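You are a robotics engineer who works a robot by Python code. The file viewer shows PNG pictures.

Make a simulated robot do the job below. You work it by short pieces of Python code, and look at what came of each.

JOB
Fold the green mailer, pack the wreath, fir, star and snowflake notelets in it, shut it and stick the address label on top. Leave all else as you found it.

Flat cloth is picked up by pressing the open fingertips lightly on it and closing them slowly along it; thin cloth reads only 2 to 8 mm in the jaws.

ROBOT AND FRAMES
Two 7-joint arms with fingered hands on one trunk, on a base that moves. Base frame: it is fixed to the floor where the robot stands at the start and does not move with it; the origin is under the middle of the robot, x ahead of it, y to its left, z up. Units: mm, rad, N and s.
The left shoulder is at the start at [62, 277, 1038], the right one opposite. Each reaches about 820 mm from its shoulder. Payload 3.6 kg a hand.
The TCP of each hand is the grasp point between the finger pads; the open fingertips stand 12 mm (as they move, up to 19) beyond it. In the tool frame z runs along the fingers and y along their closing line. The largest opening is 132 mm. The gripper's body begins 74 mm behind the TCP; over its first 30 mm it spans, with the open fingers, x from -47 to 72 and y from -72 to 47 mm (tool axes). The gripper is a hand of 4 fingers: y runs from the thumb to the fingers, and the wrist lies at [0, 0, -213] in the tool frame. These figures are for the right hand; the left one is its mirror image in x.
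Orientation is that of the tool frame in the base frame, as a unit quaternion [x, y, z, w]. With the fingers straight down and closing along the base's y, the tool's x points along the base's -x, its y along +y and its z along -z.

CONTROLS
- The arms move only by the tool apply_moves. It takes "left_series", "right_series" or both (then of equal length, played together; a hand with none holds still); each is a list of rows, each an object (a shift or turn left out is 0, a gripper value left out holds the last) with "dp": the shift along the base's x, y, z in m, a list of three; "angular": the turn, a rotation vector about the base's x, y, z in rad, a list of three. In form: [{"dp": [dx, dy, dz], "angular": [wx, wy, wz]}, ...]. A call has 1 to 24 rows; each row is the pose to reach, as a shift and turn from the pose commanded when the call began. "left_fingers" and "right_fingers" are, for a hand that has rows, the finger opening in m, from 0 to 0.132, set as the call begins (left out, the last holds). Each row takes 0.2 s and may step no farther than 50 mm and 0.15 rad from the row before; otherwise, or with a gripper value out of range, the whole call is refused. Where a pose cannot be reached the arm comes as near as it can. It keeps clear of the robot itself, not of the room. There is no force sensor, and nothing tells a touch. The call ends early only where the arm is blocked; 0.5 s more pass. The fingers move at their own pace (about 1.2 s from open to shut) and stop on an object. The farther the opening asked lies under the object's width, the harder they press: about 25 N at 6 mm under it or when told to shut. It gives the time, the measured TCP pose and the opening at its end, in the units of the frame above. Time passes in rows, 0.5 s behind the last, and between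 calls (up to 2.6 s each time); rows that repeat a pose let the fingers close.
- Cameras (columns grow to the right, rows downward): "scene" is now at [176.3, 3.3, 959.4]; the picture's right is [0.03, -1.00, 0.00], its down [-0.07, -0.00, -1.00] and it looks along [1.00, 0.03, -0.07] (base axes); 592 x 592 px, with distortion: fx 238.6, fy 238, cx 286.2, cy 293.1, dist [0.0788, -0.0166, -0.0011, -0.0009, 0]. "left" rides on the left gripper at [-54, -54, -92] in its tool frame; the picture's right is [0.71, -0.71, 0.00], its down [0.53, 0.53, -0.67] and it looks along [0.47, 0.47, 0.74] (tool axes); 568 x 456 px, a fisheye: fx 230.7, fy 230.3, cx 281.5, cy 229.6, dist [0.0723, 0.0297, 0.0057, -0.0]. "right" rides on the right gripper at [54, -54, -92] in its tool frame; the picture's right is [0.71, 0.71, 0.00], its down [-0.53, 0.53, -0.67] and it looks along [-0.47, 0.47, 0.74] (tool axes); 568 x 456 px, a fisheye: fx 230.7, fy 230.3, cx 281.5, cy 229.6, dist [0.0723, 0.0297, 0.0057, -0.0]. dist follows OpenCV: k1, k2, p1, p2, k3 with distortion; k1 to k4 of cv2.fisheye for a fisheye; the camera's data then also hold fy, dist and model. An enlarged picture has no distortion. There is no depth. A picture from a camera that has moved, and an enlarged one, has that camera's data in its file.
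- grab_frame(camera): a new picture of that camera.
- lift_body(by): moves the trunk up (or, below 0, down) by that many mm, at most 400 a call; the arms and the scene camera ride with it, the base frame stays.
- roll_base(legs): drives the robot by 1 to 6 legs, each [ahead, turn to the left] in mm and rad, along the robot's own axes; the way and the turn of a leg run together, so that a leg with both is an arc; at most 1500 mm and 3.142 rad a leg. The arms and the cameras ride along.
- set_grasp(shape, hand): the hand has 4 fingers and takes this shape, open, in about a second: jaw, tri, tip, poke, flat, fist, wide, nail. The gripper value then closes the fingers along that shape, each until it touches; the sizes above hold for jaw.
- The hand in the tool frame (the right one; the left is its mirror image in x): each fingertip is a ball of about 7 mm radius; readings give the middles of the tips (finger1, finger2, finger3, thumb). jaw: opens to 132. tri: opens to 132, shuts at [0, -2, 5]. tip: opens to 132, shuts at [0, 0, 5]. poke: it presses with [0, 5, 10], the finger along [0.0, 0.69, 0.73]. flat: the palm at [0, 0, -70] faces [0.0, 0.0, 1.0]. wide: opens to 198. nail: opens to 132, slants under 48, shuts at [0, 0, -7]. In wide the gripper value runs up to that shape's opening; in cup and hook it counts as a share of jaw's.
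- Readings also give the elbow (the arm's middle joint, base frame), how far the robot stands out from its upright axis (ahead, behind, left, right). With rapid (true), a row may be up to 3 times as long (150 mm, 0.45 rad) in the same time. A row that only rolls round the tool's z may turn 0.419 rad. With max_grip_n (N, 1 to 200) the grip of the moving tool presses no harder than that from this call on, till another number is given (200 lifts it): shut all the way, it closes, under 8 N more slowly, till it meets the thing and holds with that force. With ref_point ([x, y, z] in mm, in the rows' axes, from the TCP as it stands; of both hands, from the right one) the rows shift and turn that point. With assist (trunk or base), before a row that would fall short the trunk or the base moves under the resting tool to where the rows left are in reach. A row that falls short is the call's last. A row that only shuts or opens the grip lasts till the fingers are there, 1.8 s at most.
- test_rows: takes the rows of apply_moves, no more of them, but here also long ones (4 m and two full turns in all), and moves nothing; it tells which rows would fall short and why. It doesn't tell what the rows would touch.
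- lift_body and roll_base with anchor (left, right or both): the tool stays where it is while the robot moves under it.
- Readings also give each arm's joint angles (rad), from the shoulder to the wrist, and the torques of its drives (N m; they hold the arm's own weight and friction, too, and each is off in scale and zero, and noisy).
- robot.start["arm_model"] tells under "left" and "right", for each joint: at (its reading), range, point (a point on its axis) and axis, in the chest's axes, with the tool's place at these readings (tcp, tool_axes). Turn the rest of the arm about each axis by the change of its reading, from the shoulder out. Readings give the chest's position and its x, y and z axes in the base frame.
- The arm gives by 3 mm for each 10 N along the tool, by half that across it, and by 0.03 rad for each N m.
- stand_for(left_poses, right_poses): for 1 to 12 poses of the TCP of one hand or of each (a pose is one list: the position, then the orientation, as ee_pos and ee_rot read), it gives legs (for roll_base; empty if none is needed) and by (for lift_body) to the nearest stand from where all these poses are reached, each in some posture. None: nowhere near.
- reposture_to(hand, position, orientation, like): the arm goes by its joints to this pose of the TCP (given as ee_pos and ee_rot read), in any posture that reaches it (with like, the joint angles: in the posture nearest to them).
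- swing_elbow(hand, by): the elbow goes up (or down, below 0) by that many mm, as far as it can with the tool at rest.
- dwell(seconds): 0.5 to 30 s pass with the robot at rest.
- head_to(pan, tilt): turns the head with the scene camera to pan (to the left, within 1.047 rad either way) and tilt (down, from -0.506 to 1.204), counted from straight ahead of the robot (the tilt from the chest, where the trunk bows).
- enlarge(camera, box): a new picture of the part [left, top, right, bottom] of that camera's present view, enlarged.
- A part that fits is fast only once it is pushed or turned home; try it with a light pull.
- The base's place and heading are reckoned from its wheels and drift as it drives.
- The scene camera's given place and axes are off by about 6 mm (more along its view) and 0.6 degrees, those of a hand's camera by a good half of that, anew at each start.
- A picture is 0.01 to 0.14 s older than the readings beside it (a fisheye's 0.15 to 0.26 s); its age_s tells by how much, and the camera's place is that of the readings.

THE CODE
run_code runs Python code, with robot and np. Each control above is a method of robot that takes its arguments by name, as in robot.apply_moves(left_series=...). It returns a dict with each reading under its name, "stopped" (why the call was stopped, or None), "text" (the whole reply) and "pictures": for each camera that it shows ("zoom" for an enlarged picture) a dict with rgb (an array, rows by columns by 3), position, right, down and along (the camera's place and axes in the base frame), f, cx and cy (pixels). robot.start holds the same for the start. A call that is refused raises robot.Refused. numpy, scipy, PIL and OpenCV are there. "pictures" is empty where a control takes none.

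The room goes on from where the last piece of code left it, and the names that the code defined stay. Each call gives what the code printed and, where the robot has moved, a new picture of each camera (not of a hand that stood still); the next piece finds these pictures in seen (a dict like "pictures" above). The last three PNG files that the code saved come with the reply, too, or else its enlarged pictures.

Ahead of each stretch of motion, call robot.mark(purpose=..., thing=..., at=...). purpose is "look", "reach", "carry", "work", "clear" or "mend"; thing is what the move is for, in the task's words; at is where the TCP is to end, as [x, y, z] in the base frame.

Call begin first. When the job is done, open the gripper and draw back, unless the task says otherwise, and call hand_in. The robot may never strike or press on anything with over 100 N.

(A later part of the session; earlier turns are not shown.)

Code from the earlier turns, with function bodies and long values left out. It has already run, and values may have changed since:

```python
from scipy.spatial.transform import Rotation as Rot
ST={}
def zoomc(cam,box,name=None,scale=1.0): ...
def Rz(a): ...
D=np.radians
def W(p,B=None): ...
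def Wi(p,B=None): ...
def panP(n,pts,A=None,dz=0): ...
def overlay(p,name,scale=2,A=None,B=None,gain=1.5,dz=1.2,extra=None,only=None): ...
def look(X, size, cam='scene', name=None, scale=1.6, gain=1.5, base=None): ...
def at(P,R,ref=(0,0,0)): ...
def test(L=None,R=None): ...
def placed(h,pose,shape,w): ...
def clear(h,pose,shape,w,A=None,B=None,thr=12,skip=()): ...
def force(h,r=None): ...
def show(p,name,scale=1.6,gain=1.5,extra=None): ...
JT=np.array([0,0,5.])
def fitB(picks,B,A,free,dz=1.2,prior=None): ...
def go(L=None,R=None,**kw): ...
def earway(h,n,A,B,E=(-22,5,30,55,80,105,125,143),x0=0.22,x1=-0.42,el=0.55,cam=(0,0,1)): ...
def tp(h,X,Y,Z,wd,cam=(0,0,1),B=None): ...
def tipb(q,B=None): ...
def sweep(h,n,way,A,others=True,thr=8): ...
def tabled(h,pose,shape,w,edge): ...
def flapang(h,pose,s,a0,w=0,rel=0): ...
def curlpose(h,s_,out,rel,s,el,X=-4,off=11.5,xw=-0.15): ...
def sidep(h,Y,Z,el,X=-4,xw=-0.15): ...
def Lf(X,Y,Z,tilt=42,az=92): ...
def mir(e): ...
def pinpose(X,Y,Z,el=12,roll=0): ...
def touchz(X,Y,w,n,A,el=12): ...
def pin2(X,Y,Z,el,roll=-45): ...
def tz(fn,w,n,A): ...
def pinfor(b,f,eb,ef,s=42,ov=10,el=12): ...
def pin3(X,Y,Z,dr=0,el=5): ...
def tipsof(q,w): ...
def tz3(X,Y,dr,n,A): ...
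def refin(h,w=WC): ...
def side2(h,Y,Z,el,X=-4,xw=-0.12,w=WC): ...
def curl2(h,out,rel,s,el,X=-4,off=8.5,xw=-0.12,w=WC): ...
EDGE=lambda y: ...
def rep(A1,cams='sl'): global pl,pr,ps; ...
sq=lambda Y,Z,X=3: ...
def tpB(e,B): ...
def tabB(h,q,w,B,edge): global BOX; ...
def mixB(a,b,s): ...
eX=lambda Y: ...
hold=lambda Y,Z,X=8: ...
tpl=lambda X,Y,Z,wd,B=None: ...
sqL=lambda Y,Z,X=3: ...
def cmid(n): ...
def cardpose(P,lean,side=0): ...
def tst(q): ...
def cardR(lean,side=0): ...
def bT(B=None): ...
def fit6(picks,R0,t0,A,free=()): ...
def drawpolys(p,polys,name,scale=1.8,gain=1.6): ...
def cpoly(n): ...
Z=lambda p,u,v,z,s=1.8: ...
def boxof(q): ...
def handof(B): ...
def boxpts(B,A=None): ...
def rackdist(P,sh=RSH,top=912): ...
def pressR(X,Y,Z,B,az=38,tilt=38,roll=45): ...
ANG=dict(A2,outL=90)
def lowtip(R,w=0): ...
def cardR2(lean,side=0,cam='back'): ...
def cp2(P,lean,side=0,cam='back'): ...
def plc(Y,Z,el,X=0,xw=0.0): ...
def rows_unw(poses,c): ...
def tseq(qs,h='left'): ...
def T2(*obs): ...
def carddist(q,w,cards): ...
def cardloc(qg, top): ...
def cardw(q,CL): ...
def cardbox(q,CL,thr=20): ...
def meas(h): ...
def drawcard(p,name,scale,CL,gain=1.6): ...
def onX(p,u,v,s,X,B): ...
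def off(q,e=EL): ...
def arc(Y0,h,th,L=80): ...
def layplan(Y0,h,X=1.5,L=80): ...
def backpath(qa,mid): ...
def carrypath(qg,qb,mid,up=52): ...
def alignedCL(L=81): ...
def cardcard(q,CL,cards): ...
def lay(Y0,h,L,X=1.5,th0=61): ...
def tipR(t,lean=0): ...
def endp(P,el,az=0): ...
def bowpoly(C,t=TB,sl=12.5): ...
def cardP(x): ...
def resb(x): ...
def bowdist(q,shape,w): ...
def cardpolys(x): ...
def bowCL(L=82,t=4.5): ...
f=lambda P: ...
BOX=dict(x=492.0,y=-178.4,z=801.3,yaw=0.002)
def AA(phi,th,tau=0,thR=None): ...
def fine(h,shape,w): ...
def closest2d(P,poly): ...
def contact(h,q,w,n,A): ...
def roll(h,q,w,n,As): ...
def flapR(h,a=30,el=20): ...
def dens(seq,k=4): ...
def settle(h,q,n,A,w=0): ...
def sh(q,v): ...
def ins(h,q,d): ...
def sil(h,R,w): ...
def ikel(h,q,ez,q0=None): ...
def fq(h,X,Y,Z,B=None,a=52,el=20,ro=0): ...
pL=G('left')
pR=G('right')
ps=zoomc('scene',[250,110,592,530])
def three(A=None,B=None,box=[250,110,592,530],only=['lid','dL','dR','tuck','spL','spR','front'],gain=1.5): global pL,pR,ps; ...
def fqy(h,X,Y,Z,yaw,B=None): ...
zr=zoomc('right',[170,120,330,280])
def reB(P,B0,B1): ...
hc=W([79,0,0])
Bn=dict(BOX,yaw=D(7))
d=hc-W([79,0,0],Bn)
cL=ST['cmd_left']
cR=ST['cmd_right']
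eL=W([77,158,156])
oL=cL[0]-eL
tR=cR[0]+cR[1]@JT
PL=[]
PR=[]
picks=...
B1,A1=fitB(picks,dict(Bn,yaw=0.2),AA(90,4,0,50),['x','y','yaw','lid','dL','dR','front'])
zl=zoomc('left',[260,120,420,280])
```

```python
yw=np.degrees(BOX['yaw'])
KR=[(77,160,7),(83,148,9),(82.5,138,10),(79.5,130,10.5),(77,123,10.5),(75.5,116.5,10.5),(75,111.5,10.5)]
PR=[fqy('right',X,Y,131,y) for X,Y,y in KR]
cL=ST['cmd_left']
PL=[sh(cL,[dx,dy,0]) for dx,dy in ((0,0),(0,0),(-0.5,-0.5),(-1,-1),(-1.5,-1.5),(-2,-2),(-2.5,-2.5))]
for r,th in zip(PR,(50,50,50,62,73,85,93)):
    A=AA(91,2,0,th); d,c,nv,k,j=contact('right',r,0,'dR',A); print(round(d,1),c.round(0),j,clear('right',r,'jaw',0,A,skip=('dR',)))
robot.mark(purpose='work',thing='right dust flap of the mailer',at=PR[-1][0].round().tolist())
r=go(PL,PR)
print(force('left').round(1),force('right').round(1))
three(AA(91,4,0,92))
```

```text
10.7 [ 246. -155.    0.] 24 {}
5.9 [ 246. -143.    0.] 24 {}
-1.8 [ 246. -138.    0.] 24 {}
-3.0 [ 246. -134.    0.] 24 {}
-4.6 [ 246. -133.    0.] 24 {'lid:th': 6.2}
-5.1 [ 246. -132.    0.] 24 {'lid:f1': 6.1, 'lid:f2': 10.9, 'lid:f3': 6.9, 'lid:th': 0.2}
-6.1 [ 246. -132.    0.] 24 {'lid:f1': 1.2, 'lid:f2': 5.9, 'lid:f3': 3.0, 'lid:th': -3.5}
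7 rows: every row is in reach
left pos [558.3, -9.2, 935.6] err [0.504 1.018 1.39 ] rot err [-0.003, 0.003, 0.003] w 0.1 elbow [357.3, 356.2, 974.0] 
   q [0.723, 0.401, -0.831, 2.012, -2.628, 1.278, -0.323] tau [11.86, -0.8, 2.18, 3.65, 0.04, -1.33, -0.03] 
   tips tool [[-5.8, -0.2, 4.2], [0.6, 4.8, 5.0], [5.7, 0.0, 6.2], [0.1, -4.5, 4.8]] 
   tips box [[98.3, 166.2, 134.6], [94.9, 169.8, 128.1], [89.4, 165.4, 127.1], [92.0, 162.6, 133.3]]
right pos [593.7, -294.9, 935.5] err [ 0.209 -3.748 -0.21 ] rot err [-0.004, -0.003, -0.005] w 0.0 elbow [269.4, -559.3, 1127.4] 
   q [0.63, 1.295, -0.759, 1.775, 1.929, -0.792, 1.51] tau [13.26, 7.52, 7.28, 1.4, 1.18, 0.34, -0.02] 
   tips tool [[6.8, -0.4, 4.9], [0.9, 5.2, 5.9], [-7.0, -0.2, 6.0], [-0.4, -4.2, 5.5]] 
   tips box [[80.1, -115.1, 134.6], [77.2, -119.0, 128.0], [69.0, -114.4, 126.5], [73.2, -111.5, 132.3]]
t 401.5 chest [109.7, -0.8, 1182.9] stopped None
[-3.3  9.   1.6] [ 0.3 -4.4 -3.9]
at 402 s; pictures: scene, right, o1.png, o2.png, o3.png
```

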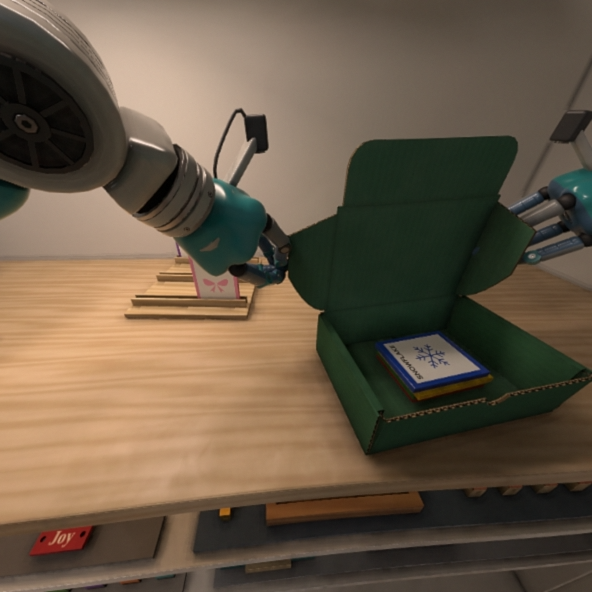

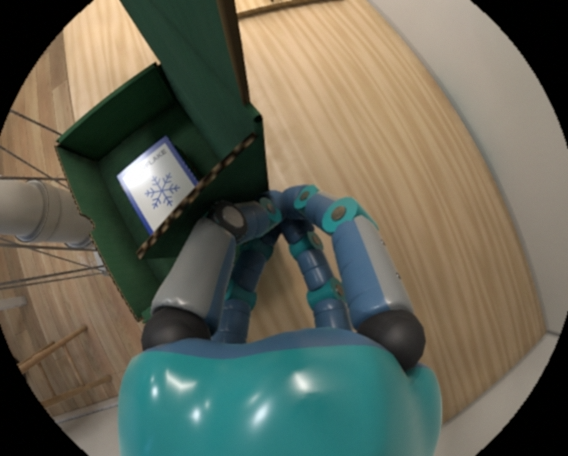

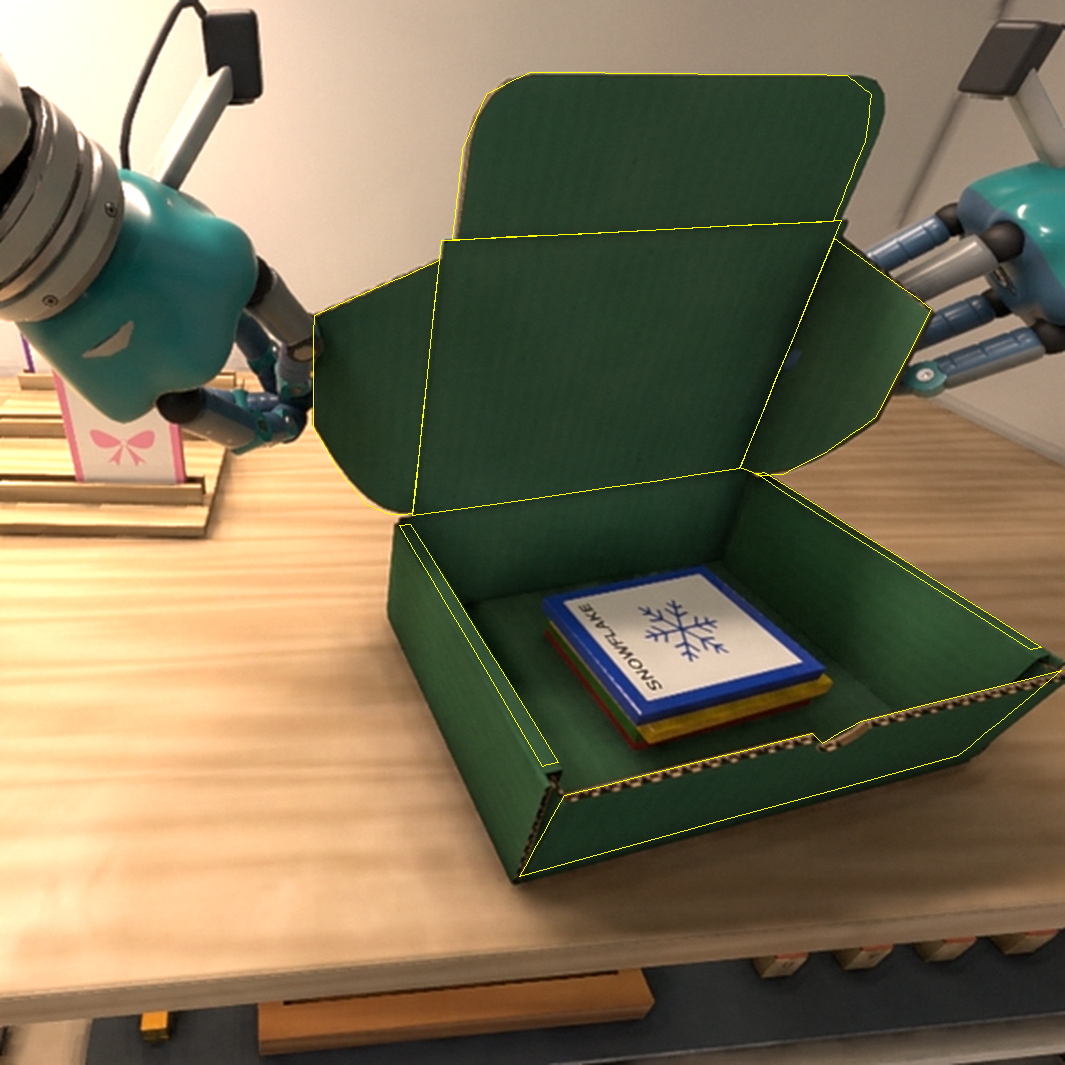

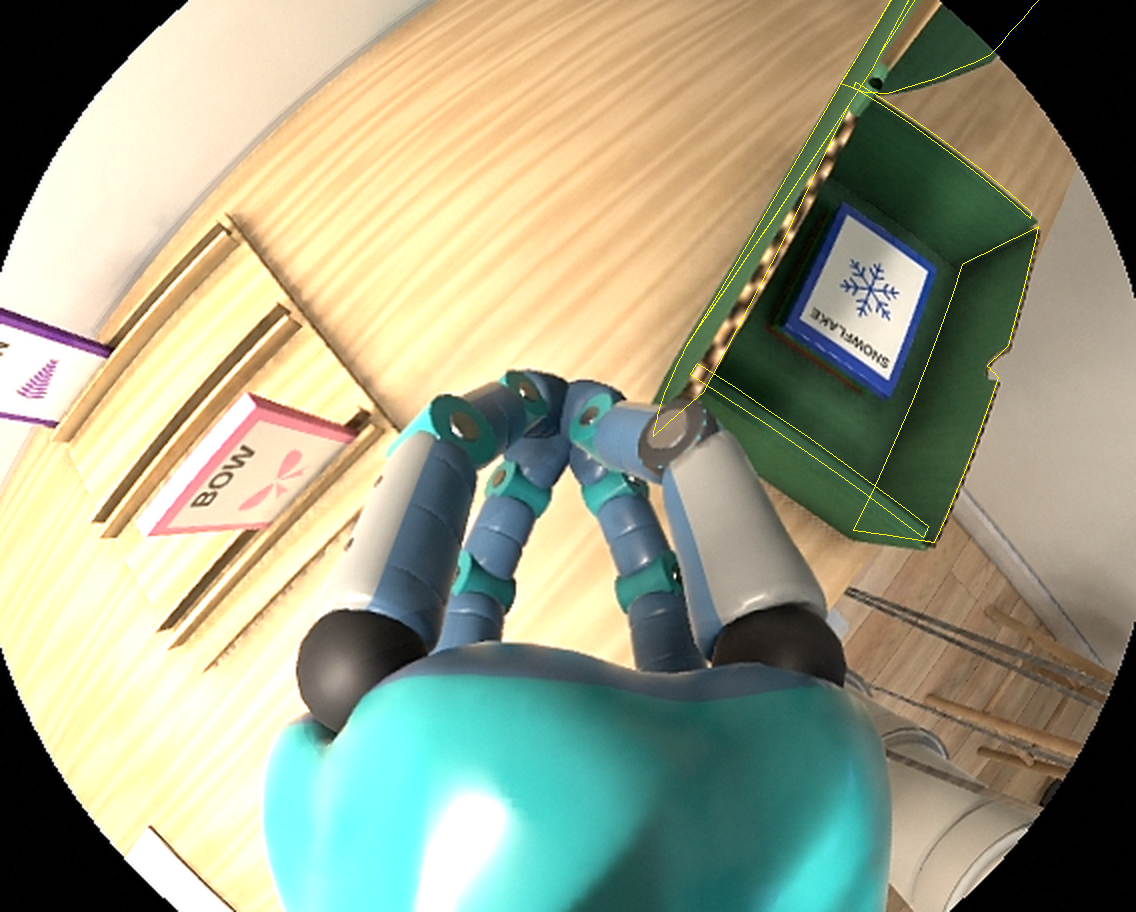

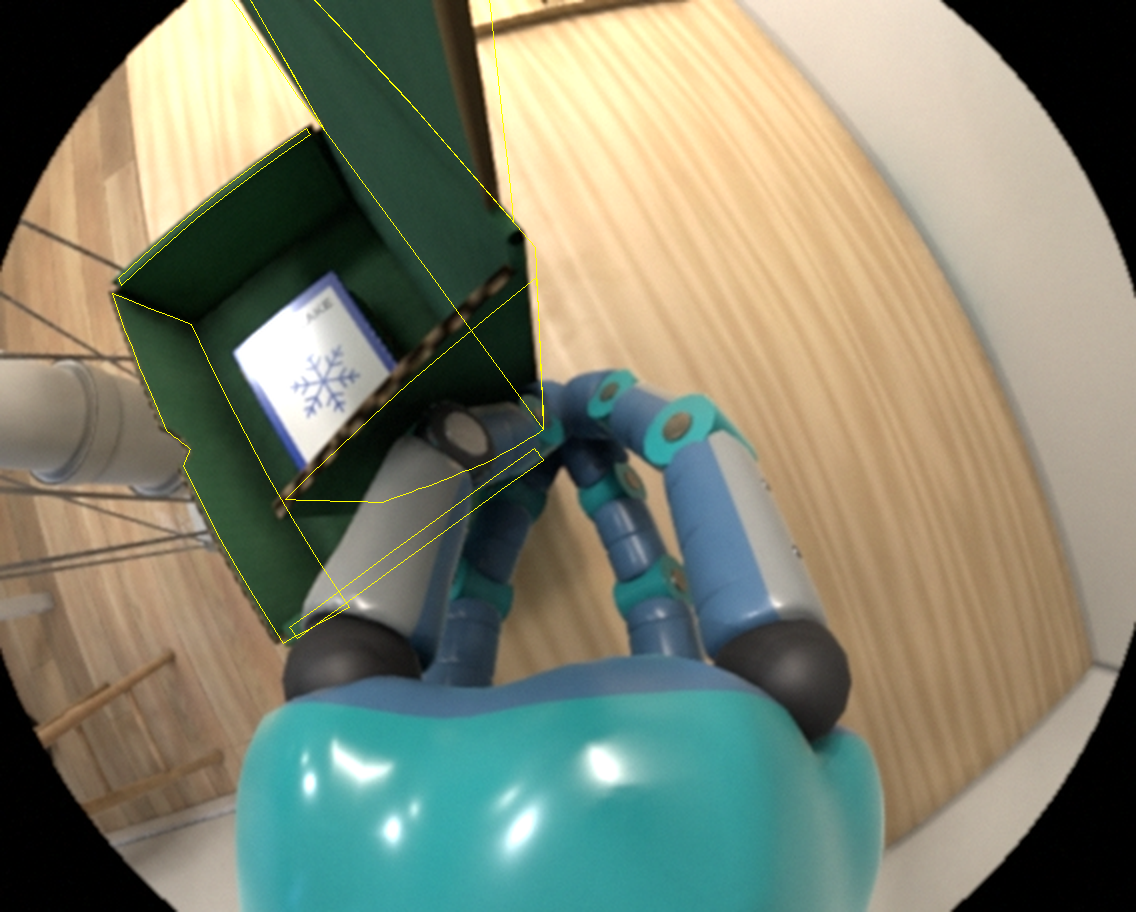

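```python
cL=ST['cmd_left']; cR=ST['cmd_right']; tR=cR[0]+cR[1]@JT; pv=W([60,-104,0]); B0=dict(BOX)
def Brot(deg):
    B=dict(B0,yaw=B0['yaw']+D(deg)); d=pv-W([60,-104,0],B); B['x']+=d[0]; B['y']+=d[1]; return B
def Lfold(th,oy,deg,yawh):
    B=Brot(deg); return fqy('left',77.1-55*np.sin(D(th))+19,102.8+55*np.cos(D(th))+oy,129.5,yawh,B)
def Rwall(deg): return at(reB(tR,B0,Brot(deg)),Rz(D(deg))@cR[1],JT)
K=[(7,4,0,8),(14,2.6,0,8),(22,3.2,0,8),(31,5,-0.8,7.7),(40,6.5,-2,7.2),(48,7.5,-3.3,6.6)]
PL=[Lfold(*k) for k in K]; PR=[Rwall(k[2]) for k in K]
robot.mark(purpose='work',thing='left dust flap of the mailer',at=PL[-1][0].round().tolist())
r=go(PL,PR)
print(force('left').round(1),force('right').round(1))
three(AA(91,48,0,92),Brot(-3.3))
```

```text
6 rows: every row is in reach
left pos [537.7, -30.9, 935.4] err [-0.658  1.498  1.19 ] rot err [-0.006, -0.0, 0.001] w 0.1 elbow [360.2, 341.5, 971.7] 
   q [0.726, 0.354, -0.873, 2.033, -2.672, 1.309, -0.291] tau [12.35, -1.19, 2.13, 2.6, -0.31, -0.95, 0.01] 
   tips tool [[-5.8, -0.2, 4.2], [0.6, 4.8, 5.0], [5.7, 0.0, 6.2], [0.1, -4.5, 4.8]] 
   tips box [[73.9, 148.6, 134.4], [70.6, 152.3, 127.9], [64.9, 148.1, 126.9], [67.5, 145.2, 133.1]]
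right pos [591.7, -292.9, 934.8] err [-1.317 -0.922 -0.91 ] rot err [0.002, -0.006, 0.005] w 0.0 elbow [264.6, -563.5, 1128.1] 
   q [0.621, 1.311, -0.77, 1.808, 1.892, -0.74, 1.585] tau [11.98, 8.5, 6.82, 0.88, 0.78, 0.26, -0.07] 
   tips tool [[6.8, -0.4, 4.9], [0.9, 5.2, 5.9], [-7.2, 0.3, 6.9], [-0.3, -3.6, 5.4]] 
   tips box [[78.7, -113.1, 134.0], [75.6, -116.8, 127.3], [68.0, -111.7, 124.8], [72.1, -109.8, 131.5]]
t 403.0 chest [109.5, -0.9, 1182.9] stopped None
[-4.7  8.1  2.7] [-0.1 -2.7 -2.4]
at 403 s; pictures: scene, right, left, o1.png, o2.png, o3.png
```

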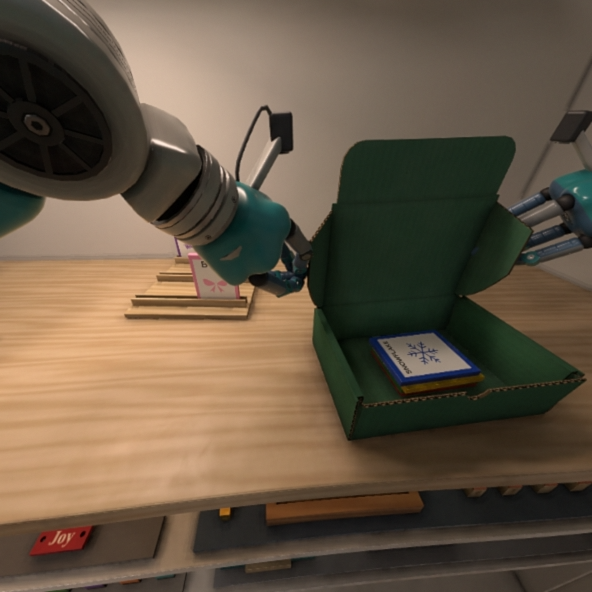

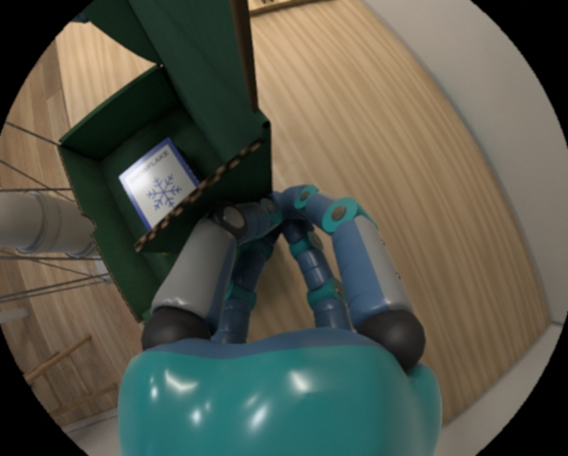

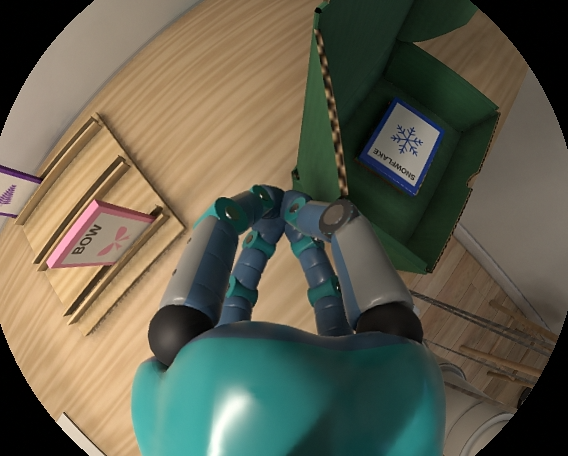

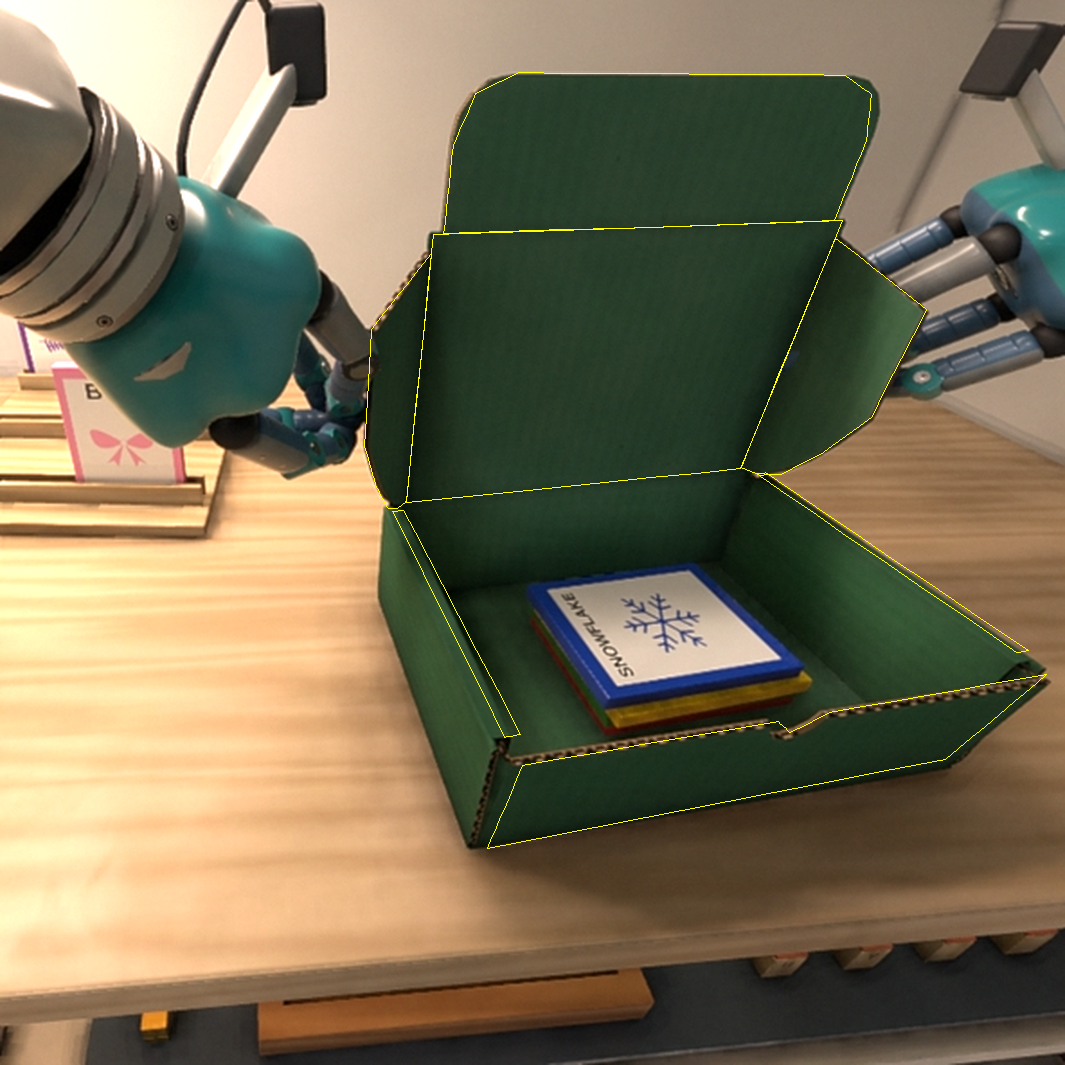

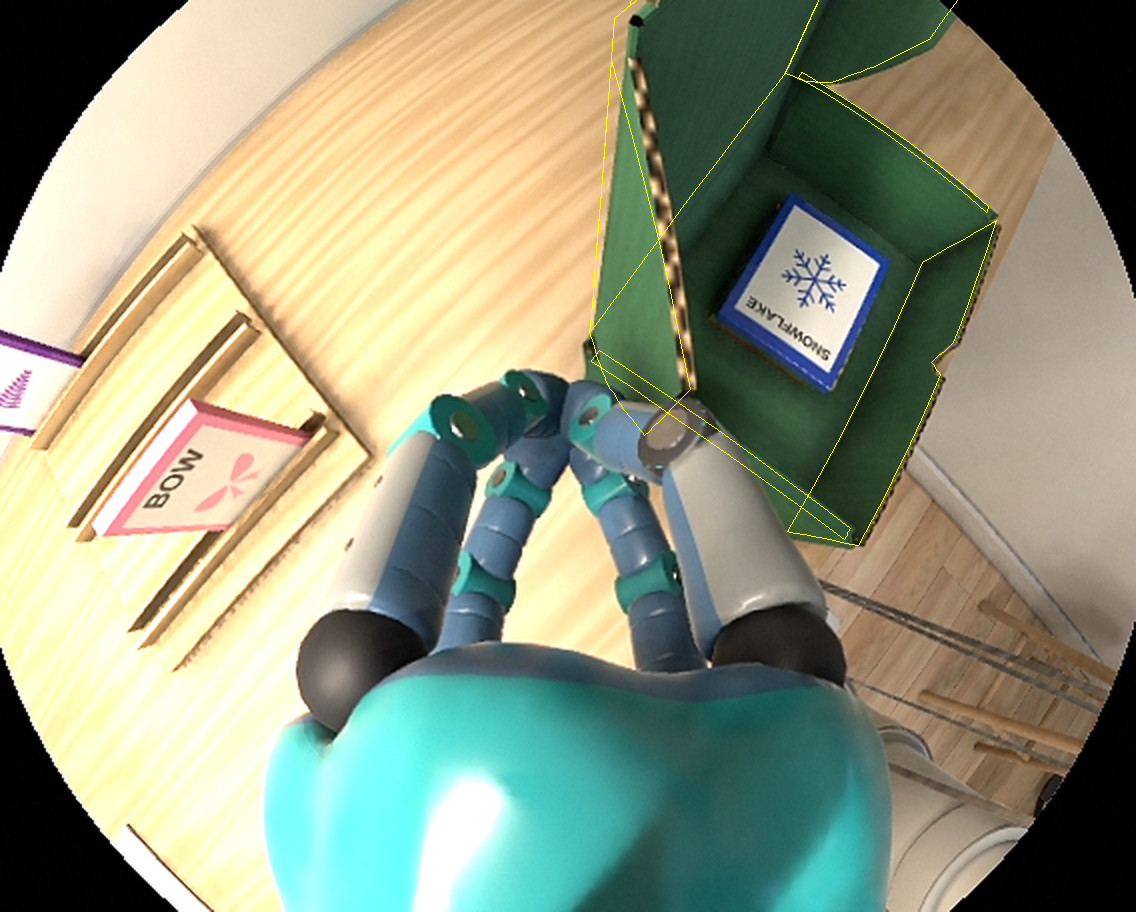

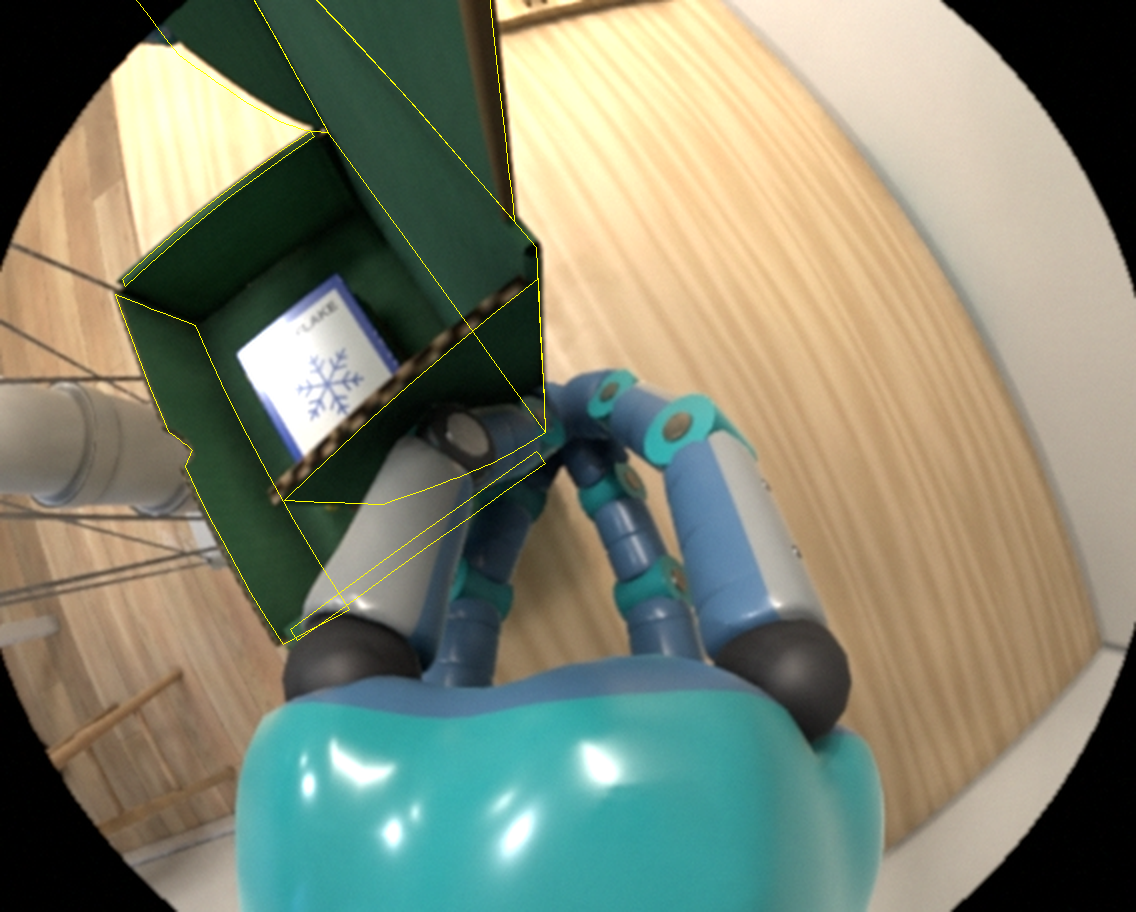

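```python
K=[(57,7.8,-4.8,6),(66,8,-6,5.2),(75,8,-7,4.4),(83,8,-7.6,3.7),(90,8,-7.9,3.2),(94,7.7,-8,3)]
PL=[Lfold(*k) for k in K]; PR=[Rwall(k[2]) for k in K]
Bc=Brot(-8); print(Bc,clear('left',PL[-1],'jaw',0,AA(91,94),Bc,thr=20))
robot.mark(purpose='work',thing='left dust flap of the mailer',at=PL[-1][0].round().tolist())
r=go(PL,PR)
print(force('left').round(1),force('right').round(1))
three(AA(91,94,0,92),Bc)
```

```text
{'x': np.float64(513.6733457054586), 'y': np.float64(-182.5386170251097), 'z': 801.3, 'yaw': np.float64(0.051183778198635815)} {'lid:f1': 19.8, 'dL:f1': -2.5, 'dL:f2': 3.3, 'dL:f3': -1.8, 'dL:th': -8.7}
6 rows: every row is in reach
left pos [548.1, -70.6, 934.6] err [1.005 0.463 0.39 ] rot err [-0.001, 0.003, 0.005] w 0.1 elbow [373.6, 312.3, 980.2] 
   q [0.801, 0.271, -0.899, 1.899, -2.641, 1.264, -0.332] tau [12.53, -1.45, 2.38, 3.45, -0.22, -1.03, 0.02] 
   tips tool [[-5.8, -0.2, 4.2], [0.6, 4.8, 5.0], [5.7, 0.0, 6.2], [0.1, -4.5, 4.8]] 
   tips box [[76.4, 107.3, 133.6], [73.3, 111.2, 127.1], [67.4, 107.3, 126.1], [69.8, 104.2, 132.3]]
right pos [592.3, -295.1, 936.3] err [ 0.039 -1.995  0.59 ] rot err [0.005, 0.002, 0.002] w 0.0 elbow [258.6, -564.9, 1133.2] 
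   q [0.618, 1.34, -0.794, 1.862, 1.81, -0.665, 1.73] tau [11.63, 9.47, 7.42, 0.55, 0.63, 0.55, -0.01] 
   tips tool [[6.8, -0.4, 4.9], [0.9, 5.2, 5.9], [-7.2, 0.3, 6.9], [0.0, -3.9, 6.2]] 
   tips box [[79.1, -116.1, 135.4], [75.6, -119.5, 128.8], [68.4, -113.7, 126.4], [73.4, -111.6, 132.8]]
t 404.7 chest [109.7, -0.7, 1182.9] stopped None
[-3.1  7.4  1.6] [-0.7 -1.6 -3.3]
at 405 s; pictures: scene, right, left, o1.png, o2.png, o3.png
```

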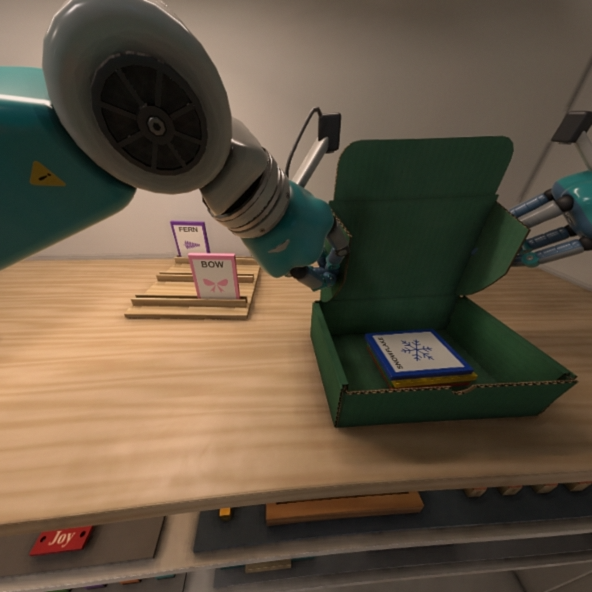

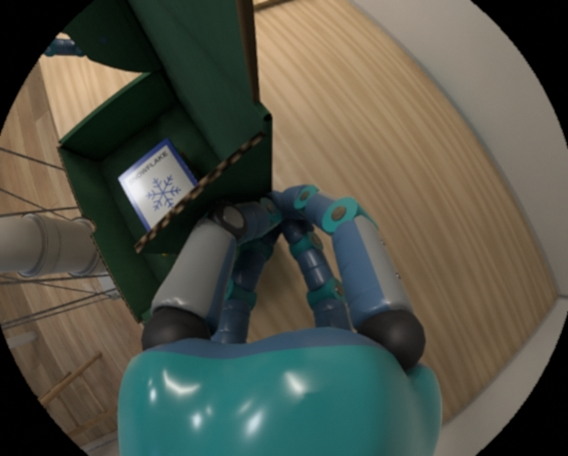

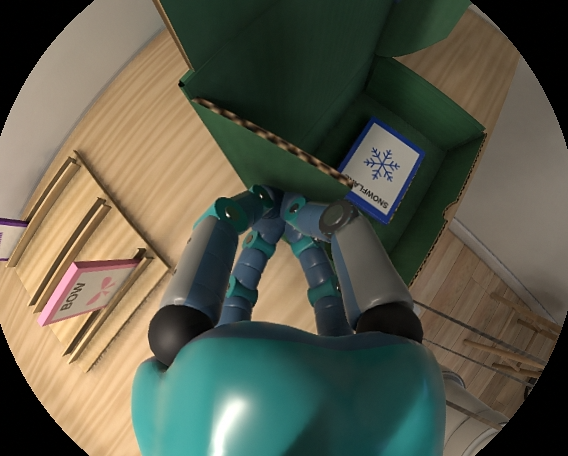

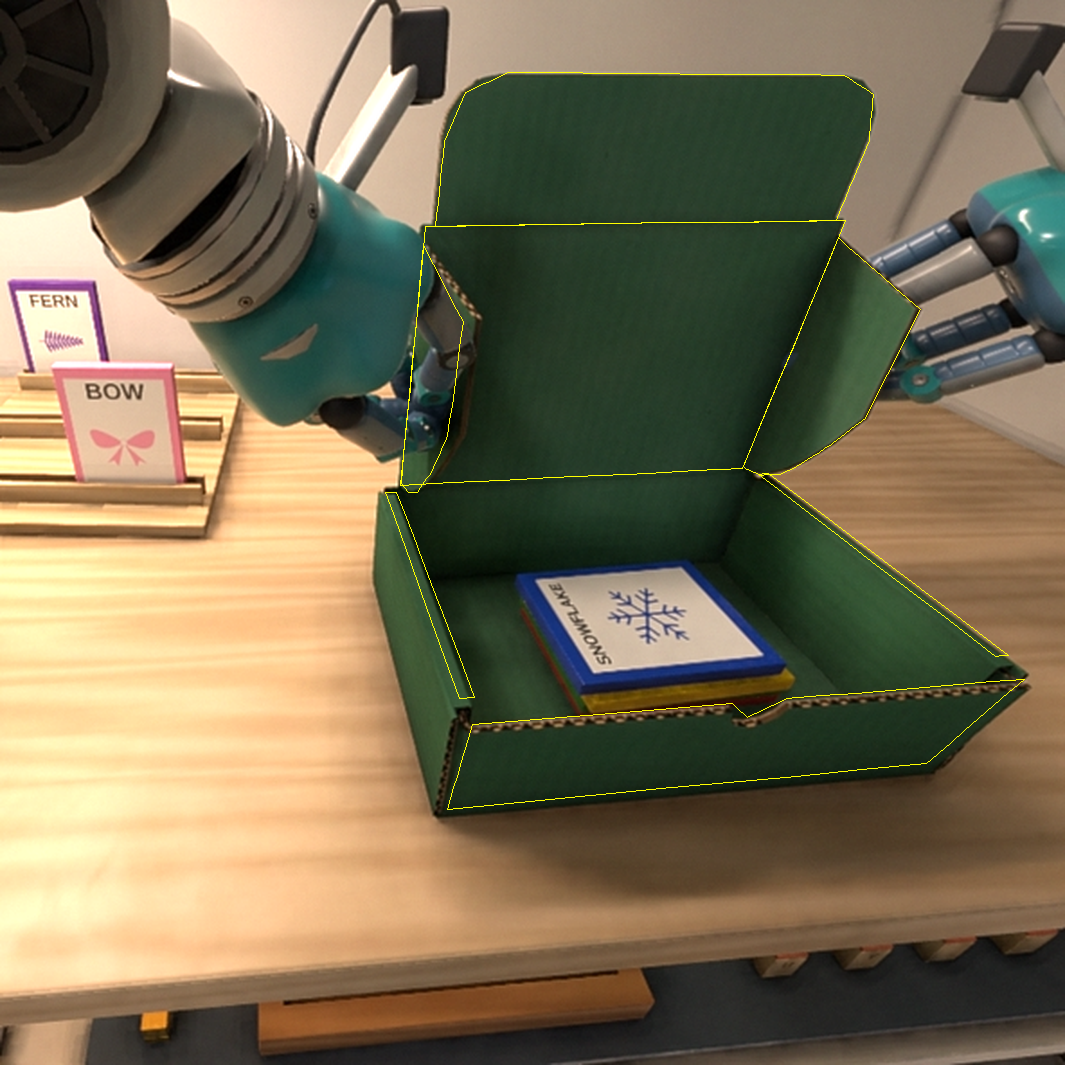

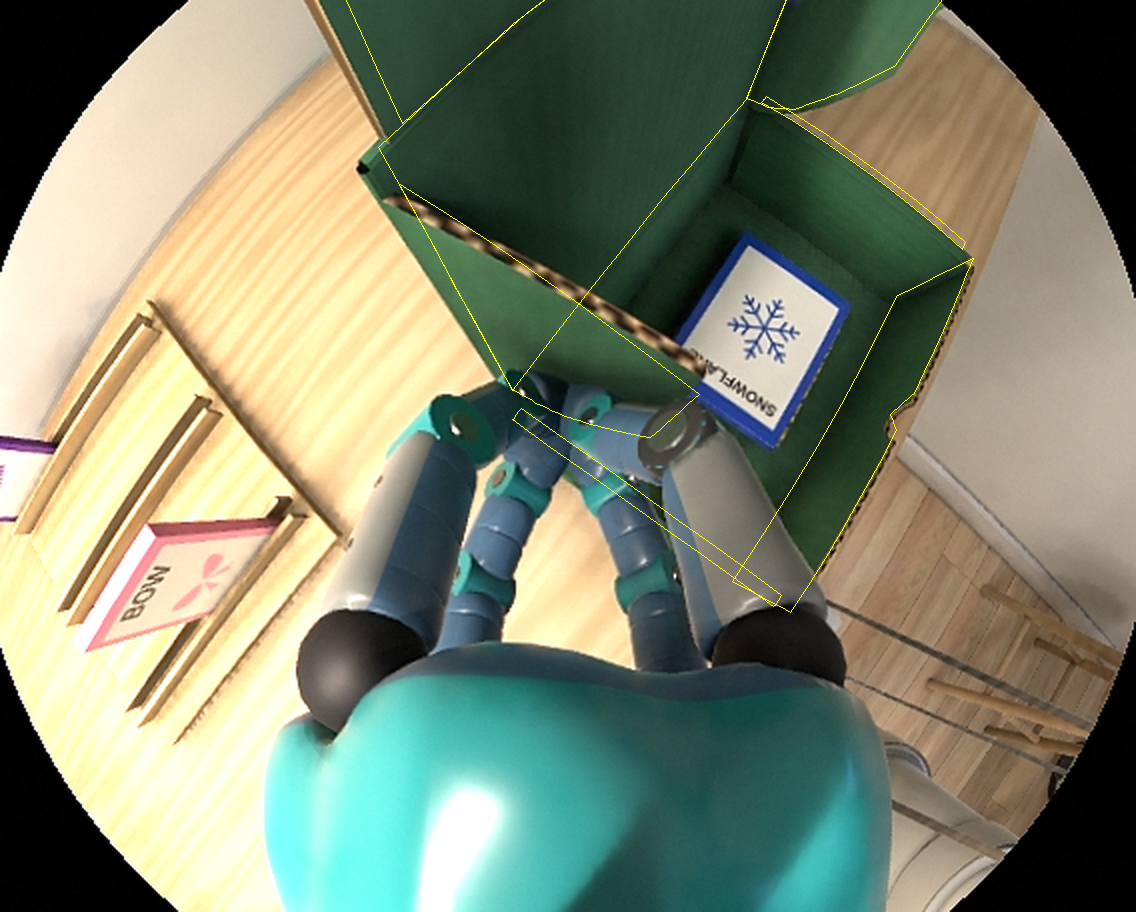

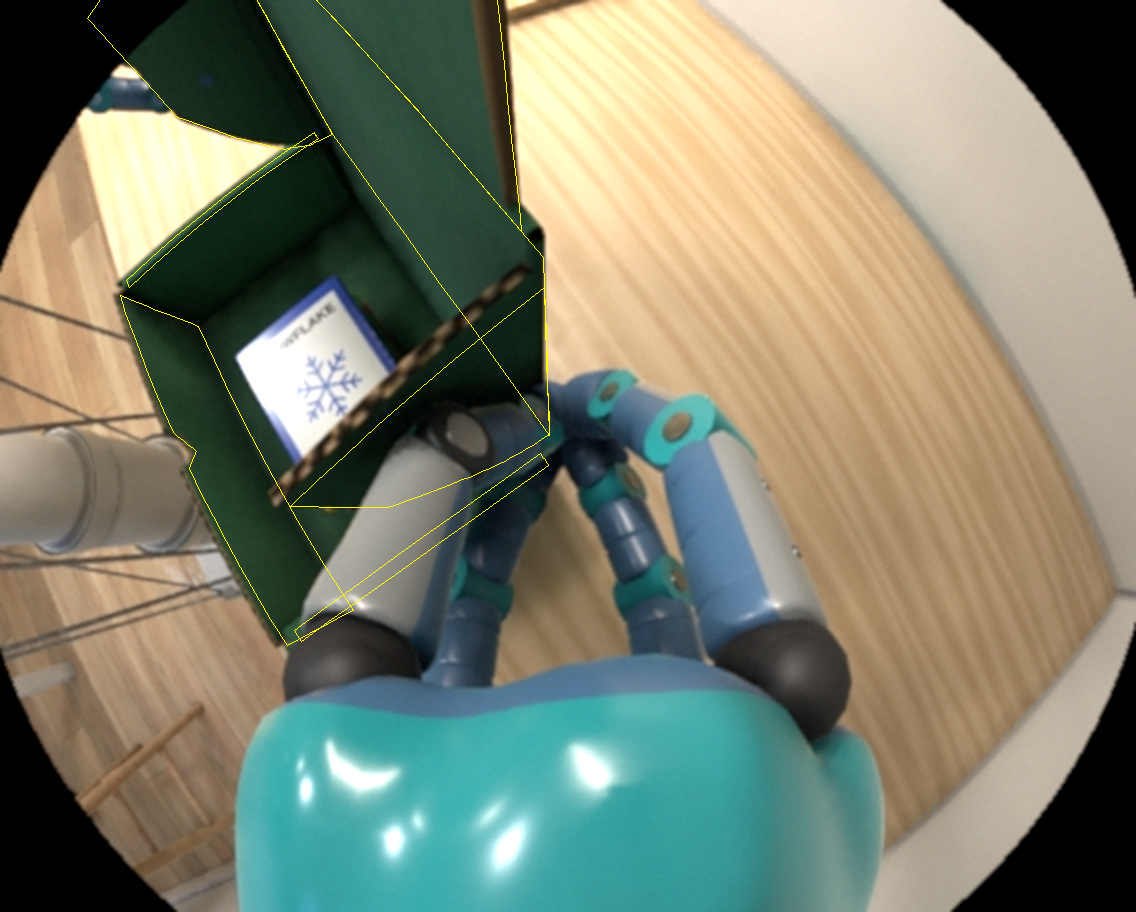

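```python
picks=[(ps,467,729,1.8,'front',(-135.7,110.5),0),(ps,753,722,1.8,'front',(-125,0),0),(ps,1027,686,1.8,'front',(-135.7,-110.5),0),(ps,421,226,1.8,'lid',(276,102.8),0),(ps,842,220,1.8,'lid',(276,-102.8),0),
 (ps,479,319,1.8,'dL',(249.5,158),0),(ps,919,309,1.8,'dR',(249.5,-158),0),
 (pL,887,420,2,'front',(-125,0),0),(pL,973,265,2,'front',(-135.7,-110.5),0),(pL,704,372,2,'dL',(249.5,158),0),(pL,392,200,2,'dL',(268,102.8),0),(pL,366,164,2,'lid',(276,102.8),0),
 (pR,194,451,2,'front',(-125,0),0),(pR,117,295,2,'front',(-135.7,110.5),0),(pR,283,645,2,'front',(-135.7,-110.5),0),(pR,272,500,2,'dR',(249.5,-158),0),(pR,527,268,2,'dR',(268,-102.8),0),(pR,540,232,2,'lid',(276,-102.8),0)]
B1,A1=fitB(picks,Bc,AA(91,98,0,93),['x','y','yaw','lid','dL','dR','front'])
BOX.update(B1); ANG.update(A1)
for h,n in (('left','dL'),('right','dR')):
    print(h,Wi([meas(h)[0]+meas(h)[1]@JT]).round(1),Wi([ST['cmd_'+h][0]+ST['cmd_'+h][1]@JT]).round(1),contact(h,meas(h),0,n,A1))
print(panP('lid',[[137.4,0]]))
z1=look(W([55,104,70]),70,'scene','z1',1.5,2.2); z2=look(W([55,-104,70]),70,'scene','z2',1.5,2.2)
```

```text
{'x': 511.3, 'y': -180.2, 'yaw': 0.0521, 'lid': 1.3, 'dL': 101.9, 'dR': 91.8, 'front': 85.3} res mm [0.6 2.5 1.1 0.5 0.5 1.3 0.6 2.2 1.4 1.8 0.6 0.5 0.8 0.3 1.  1.6 1.3 1.8]
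left [[ 44.6 104.6 129.9]] [[ 43.6 104.2 129.5]] (np.float64(-4.567426241645096), array([203.955, 137.734,   0.   ]), array([-0.258,  0.966,  0.007]), 3, np.int64(74))
right [[  77.1 -116.   131.6]] [[  77.2 -114.   131. ]] (np.float64(-2.0108033700314794), array([ 245.903, -131.109,    0.   ]), array([ 0.021, -1.   ,  0.001]), 3, np.int64(24))
[[75.651  0.    65.298]]
at 405 s; pictures: z1.png, z2.png
```

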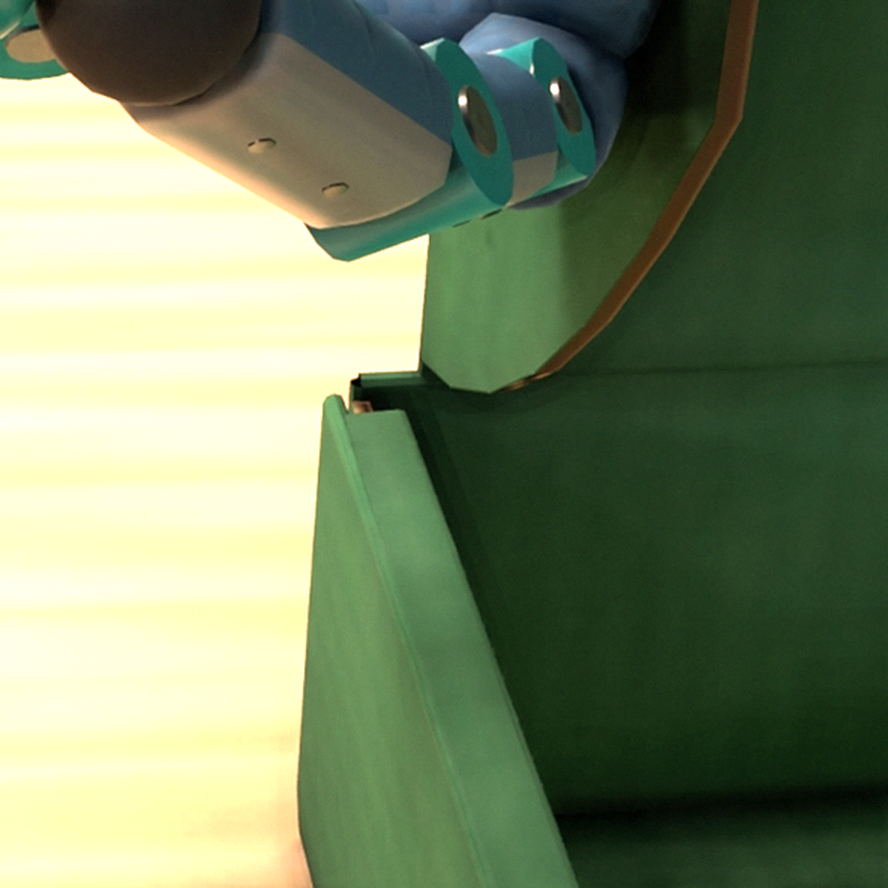

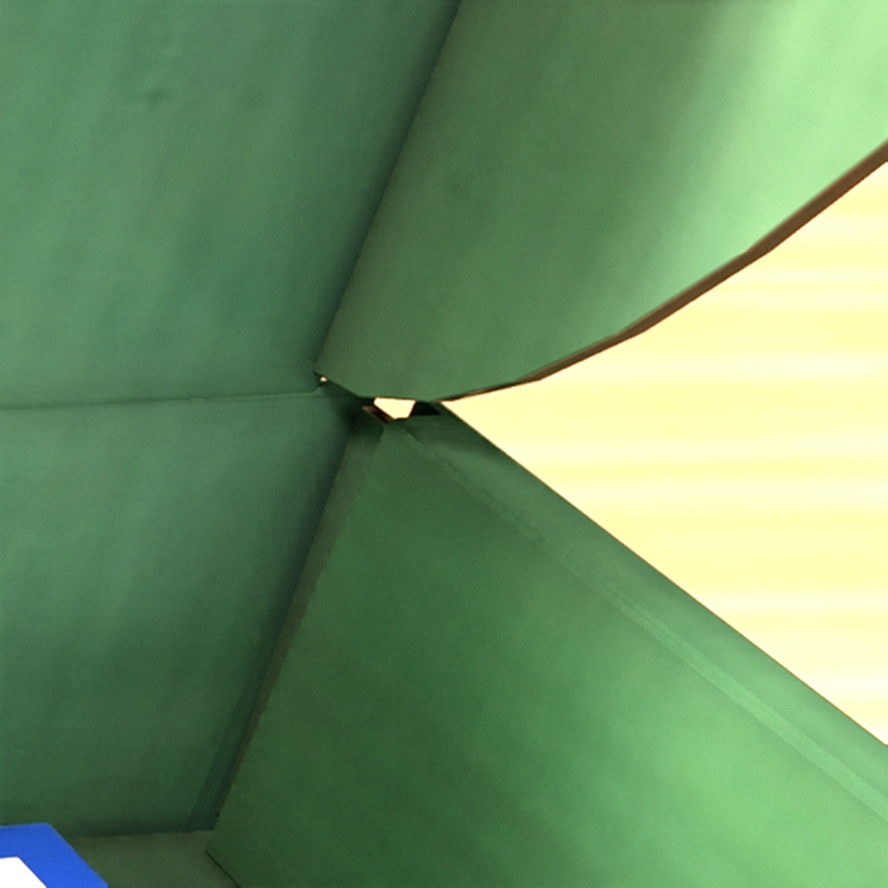

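```python
cL=ST['cmd_left']; cR=ST['cmd_right']; phi0=180-ANG['back']-ANG['lid']; HG=W([75.65,0,65.3]); ay=bT()[0][:,1]
def rotH(P,deg): return HG+Rot.from_rotvec(-ay*D(deg)).apply(np.array(P)-HG)
def RH(deg): return Rot.from_rotvec(-ay*D(deg)).as_matrix()
cLp=W(panP('dL',[[204,137.7]]))[0]; cRp=W(panP('dR',[[246,-131]]))[0]
def lower(phi,fr=0.8,rollL=0,outL=0):
    dg=phi0-phi; refL=cL[1].T@(cLp-cL[0]); refR=cR[1].T@(cRp-cR[0])
    l=at(rotH(cLp,dg)+ay*outL,cL[1]@Rz(D(rollL)),refL); r=at(rotH(cRp,dg),RH(fr*dg)@cR[1],refR); return l,r
for phi in (92,85,78,71,64,57,50,44):
    l,r=lower(phi); A=AA(phi,100,0,92)
    print(phi,Wi([l[0]+l[1]@JT])[0].round(0),{k:v for k,v in clear('left',l,'jaw',0,A,thr=10).items() if not k.startswith('dL:f')},np.round(contact('left',l,0,'dL',A)[1]),'|',Wi([r[0]+r[1]@JT])[0].round(0),{k:v for k,v in clear('right',r,'jaw',0,A,thr=10).items() if not k.startswith('dR:f')})
    print('    cam',Wi([placed('left',l,'jaw',0)[-3,:3]])[0].round(0),[Wi([placed('left',lower(phi,rollL=ro)[0],'jaw',0)[-3,:3]])[0].round(0) for ro in (-10,10)])
Q=[lower(p) for p in (85,78,71,64,57,50,44)]
test([q[0] for q in Q],[q[1] for q in Q])
```

```text
92 [ 44. 104. 130.] {'dL:th': -6.4} [204. 139.   0.] | [  77. -114.  131.] {'lid:f1': 4.0, 'lid:f2': 8.4, 'lid:f3': 4.3, 'lid:th': -2.3, 'dR:th': -4.9}
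    cam [ 32. 118. 265.] [array([ 42., 127., 264.]), array([ 20., 111., 265.])]
85 [ 36. 104. 125.] {'dL:th': -6.6} [221. 148.   0.] | [  68. -114.  130.] {'lid:f1': 3.6, 'lid:f2': 8.4, 'lid:f3': 4.9, 'lid:th': -1.8, 'dR:th': -4.9}
    cam [ 24. 118. 261.] [array([ 34., 127., 259.]), array([ 12., 111., 260.])]
78 [ 28. 104. 120.] {'dL:th': -7.0} [222. 146.   0.] | [  60. -114.  128.] {'lid:f1': 3.3, 'lid:f2': 8.4, 'lid:f3': 5.6, 'lid:th': -1.2, 'dR:th': -4.9}
    cam [ 16. 118. 255.] [array([ 26., 127., 254.]), array([  5., 111., 255.])]
71 [ 22. 104. 114.] {'tuck:cam': 9.1, 'dL:th': -7.4} [223. 143.   0.] | [  51. -114.  124.] {'lid:f1': 3.0, 'lid:f2': 8.5, 'lid:f3': 6.4, 'lid:th': -0.5, 'dR:th': -4.9}
    cam [  9. 118. 249.] [array([ 20., 127., 248.]), array([ -2., 111., 249.])]
64 [ 16. 104. 107.] {'dL:th': -8.3} [251. 144.   0.] | [  43. -114.  120.] {'lid:f1': 2.9, 'lid:f2': 8.6, 'lid:f3': 7.2, 'lid:th': 0.2, 'dR:th': -4.9}
    cam [  3. 118. 242.] [array([ 14., 127., 241.]), array([ -8., 111., 242.])]
57 [ 11. 104.  99.] {'lid:f1': 9.6, 'dL:th': -9.3} [252. 138.   0.] | [  36. -114.  115.] {'lid:f1': 2.8, 'lid:f2': 8.9, 'lid:f3': 8.0, 'lid:th': 1.1, 'dR:th': -4.9}
    cam [ -2. 118. 234.] [array([  9., 127., 233.]), array([-13., 111., 234.])]
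50 [  7. 104.  91.] {'lid:f1': 8.8, 'dL:th': -9.3} [251. 132.   0.] | [  30. -114.  108.] {'lid:f1': 2.9, 'lid:f2': 9.2, 'lid:f3': 9.0, 'lid:th': 1.9, 'dR:th': -4.9}
    cam [ -6. 118. 226.] [array([  5., 127., 225.]), array([-17., 111., 226.])]
44 [  4. 104.  84.] {'lid:f1': 8.2, 'outL:f2': 5.8, 'outL:f3': 7.6, 'spL:f2': 5.5, 'spL:f3': 5.6, 'inL:f2': 5.8, 'inL:f3': 5.6, 'dL:th': -8.6} [252. 127.   0.] | [  26. -114.  102.] {'lid:f1': 3.0, 'lid:f2': 9.6, 'lid:f3': 9.8, 'lid:th': 2.7, 'dR:th': -4.9}
    cam [ -8. 118. 219.] [array([  2., 127., 218.]), array([-20., 111., 218.])]
7 rows: every row is in reach
at 405 s; pictures: scene
```

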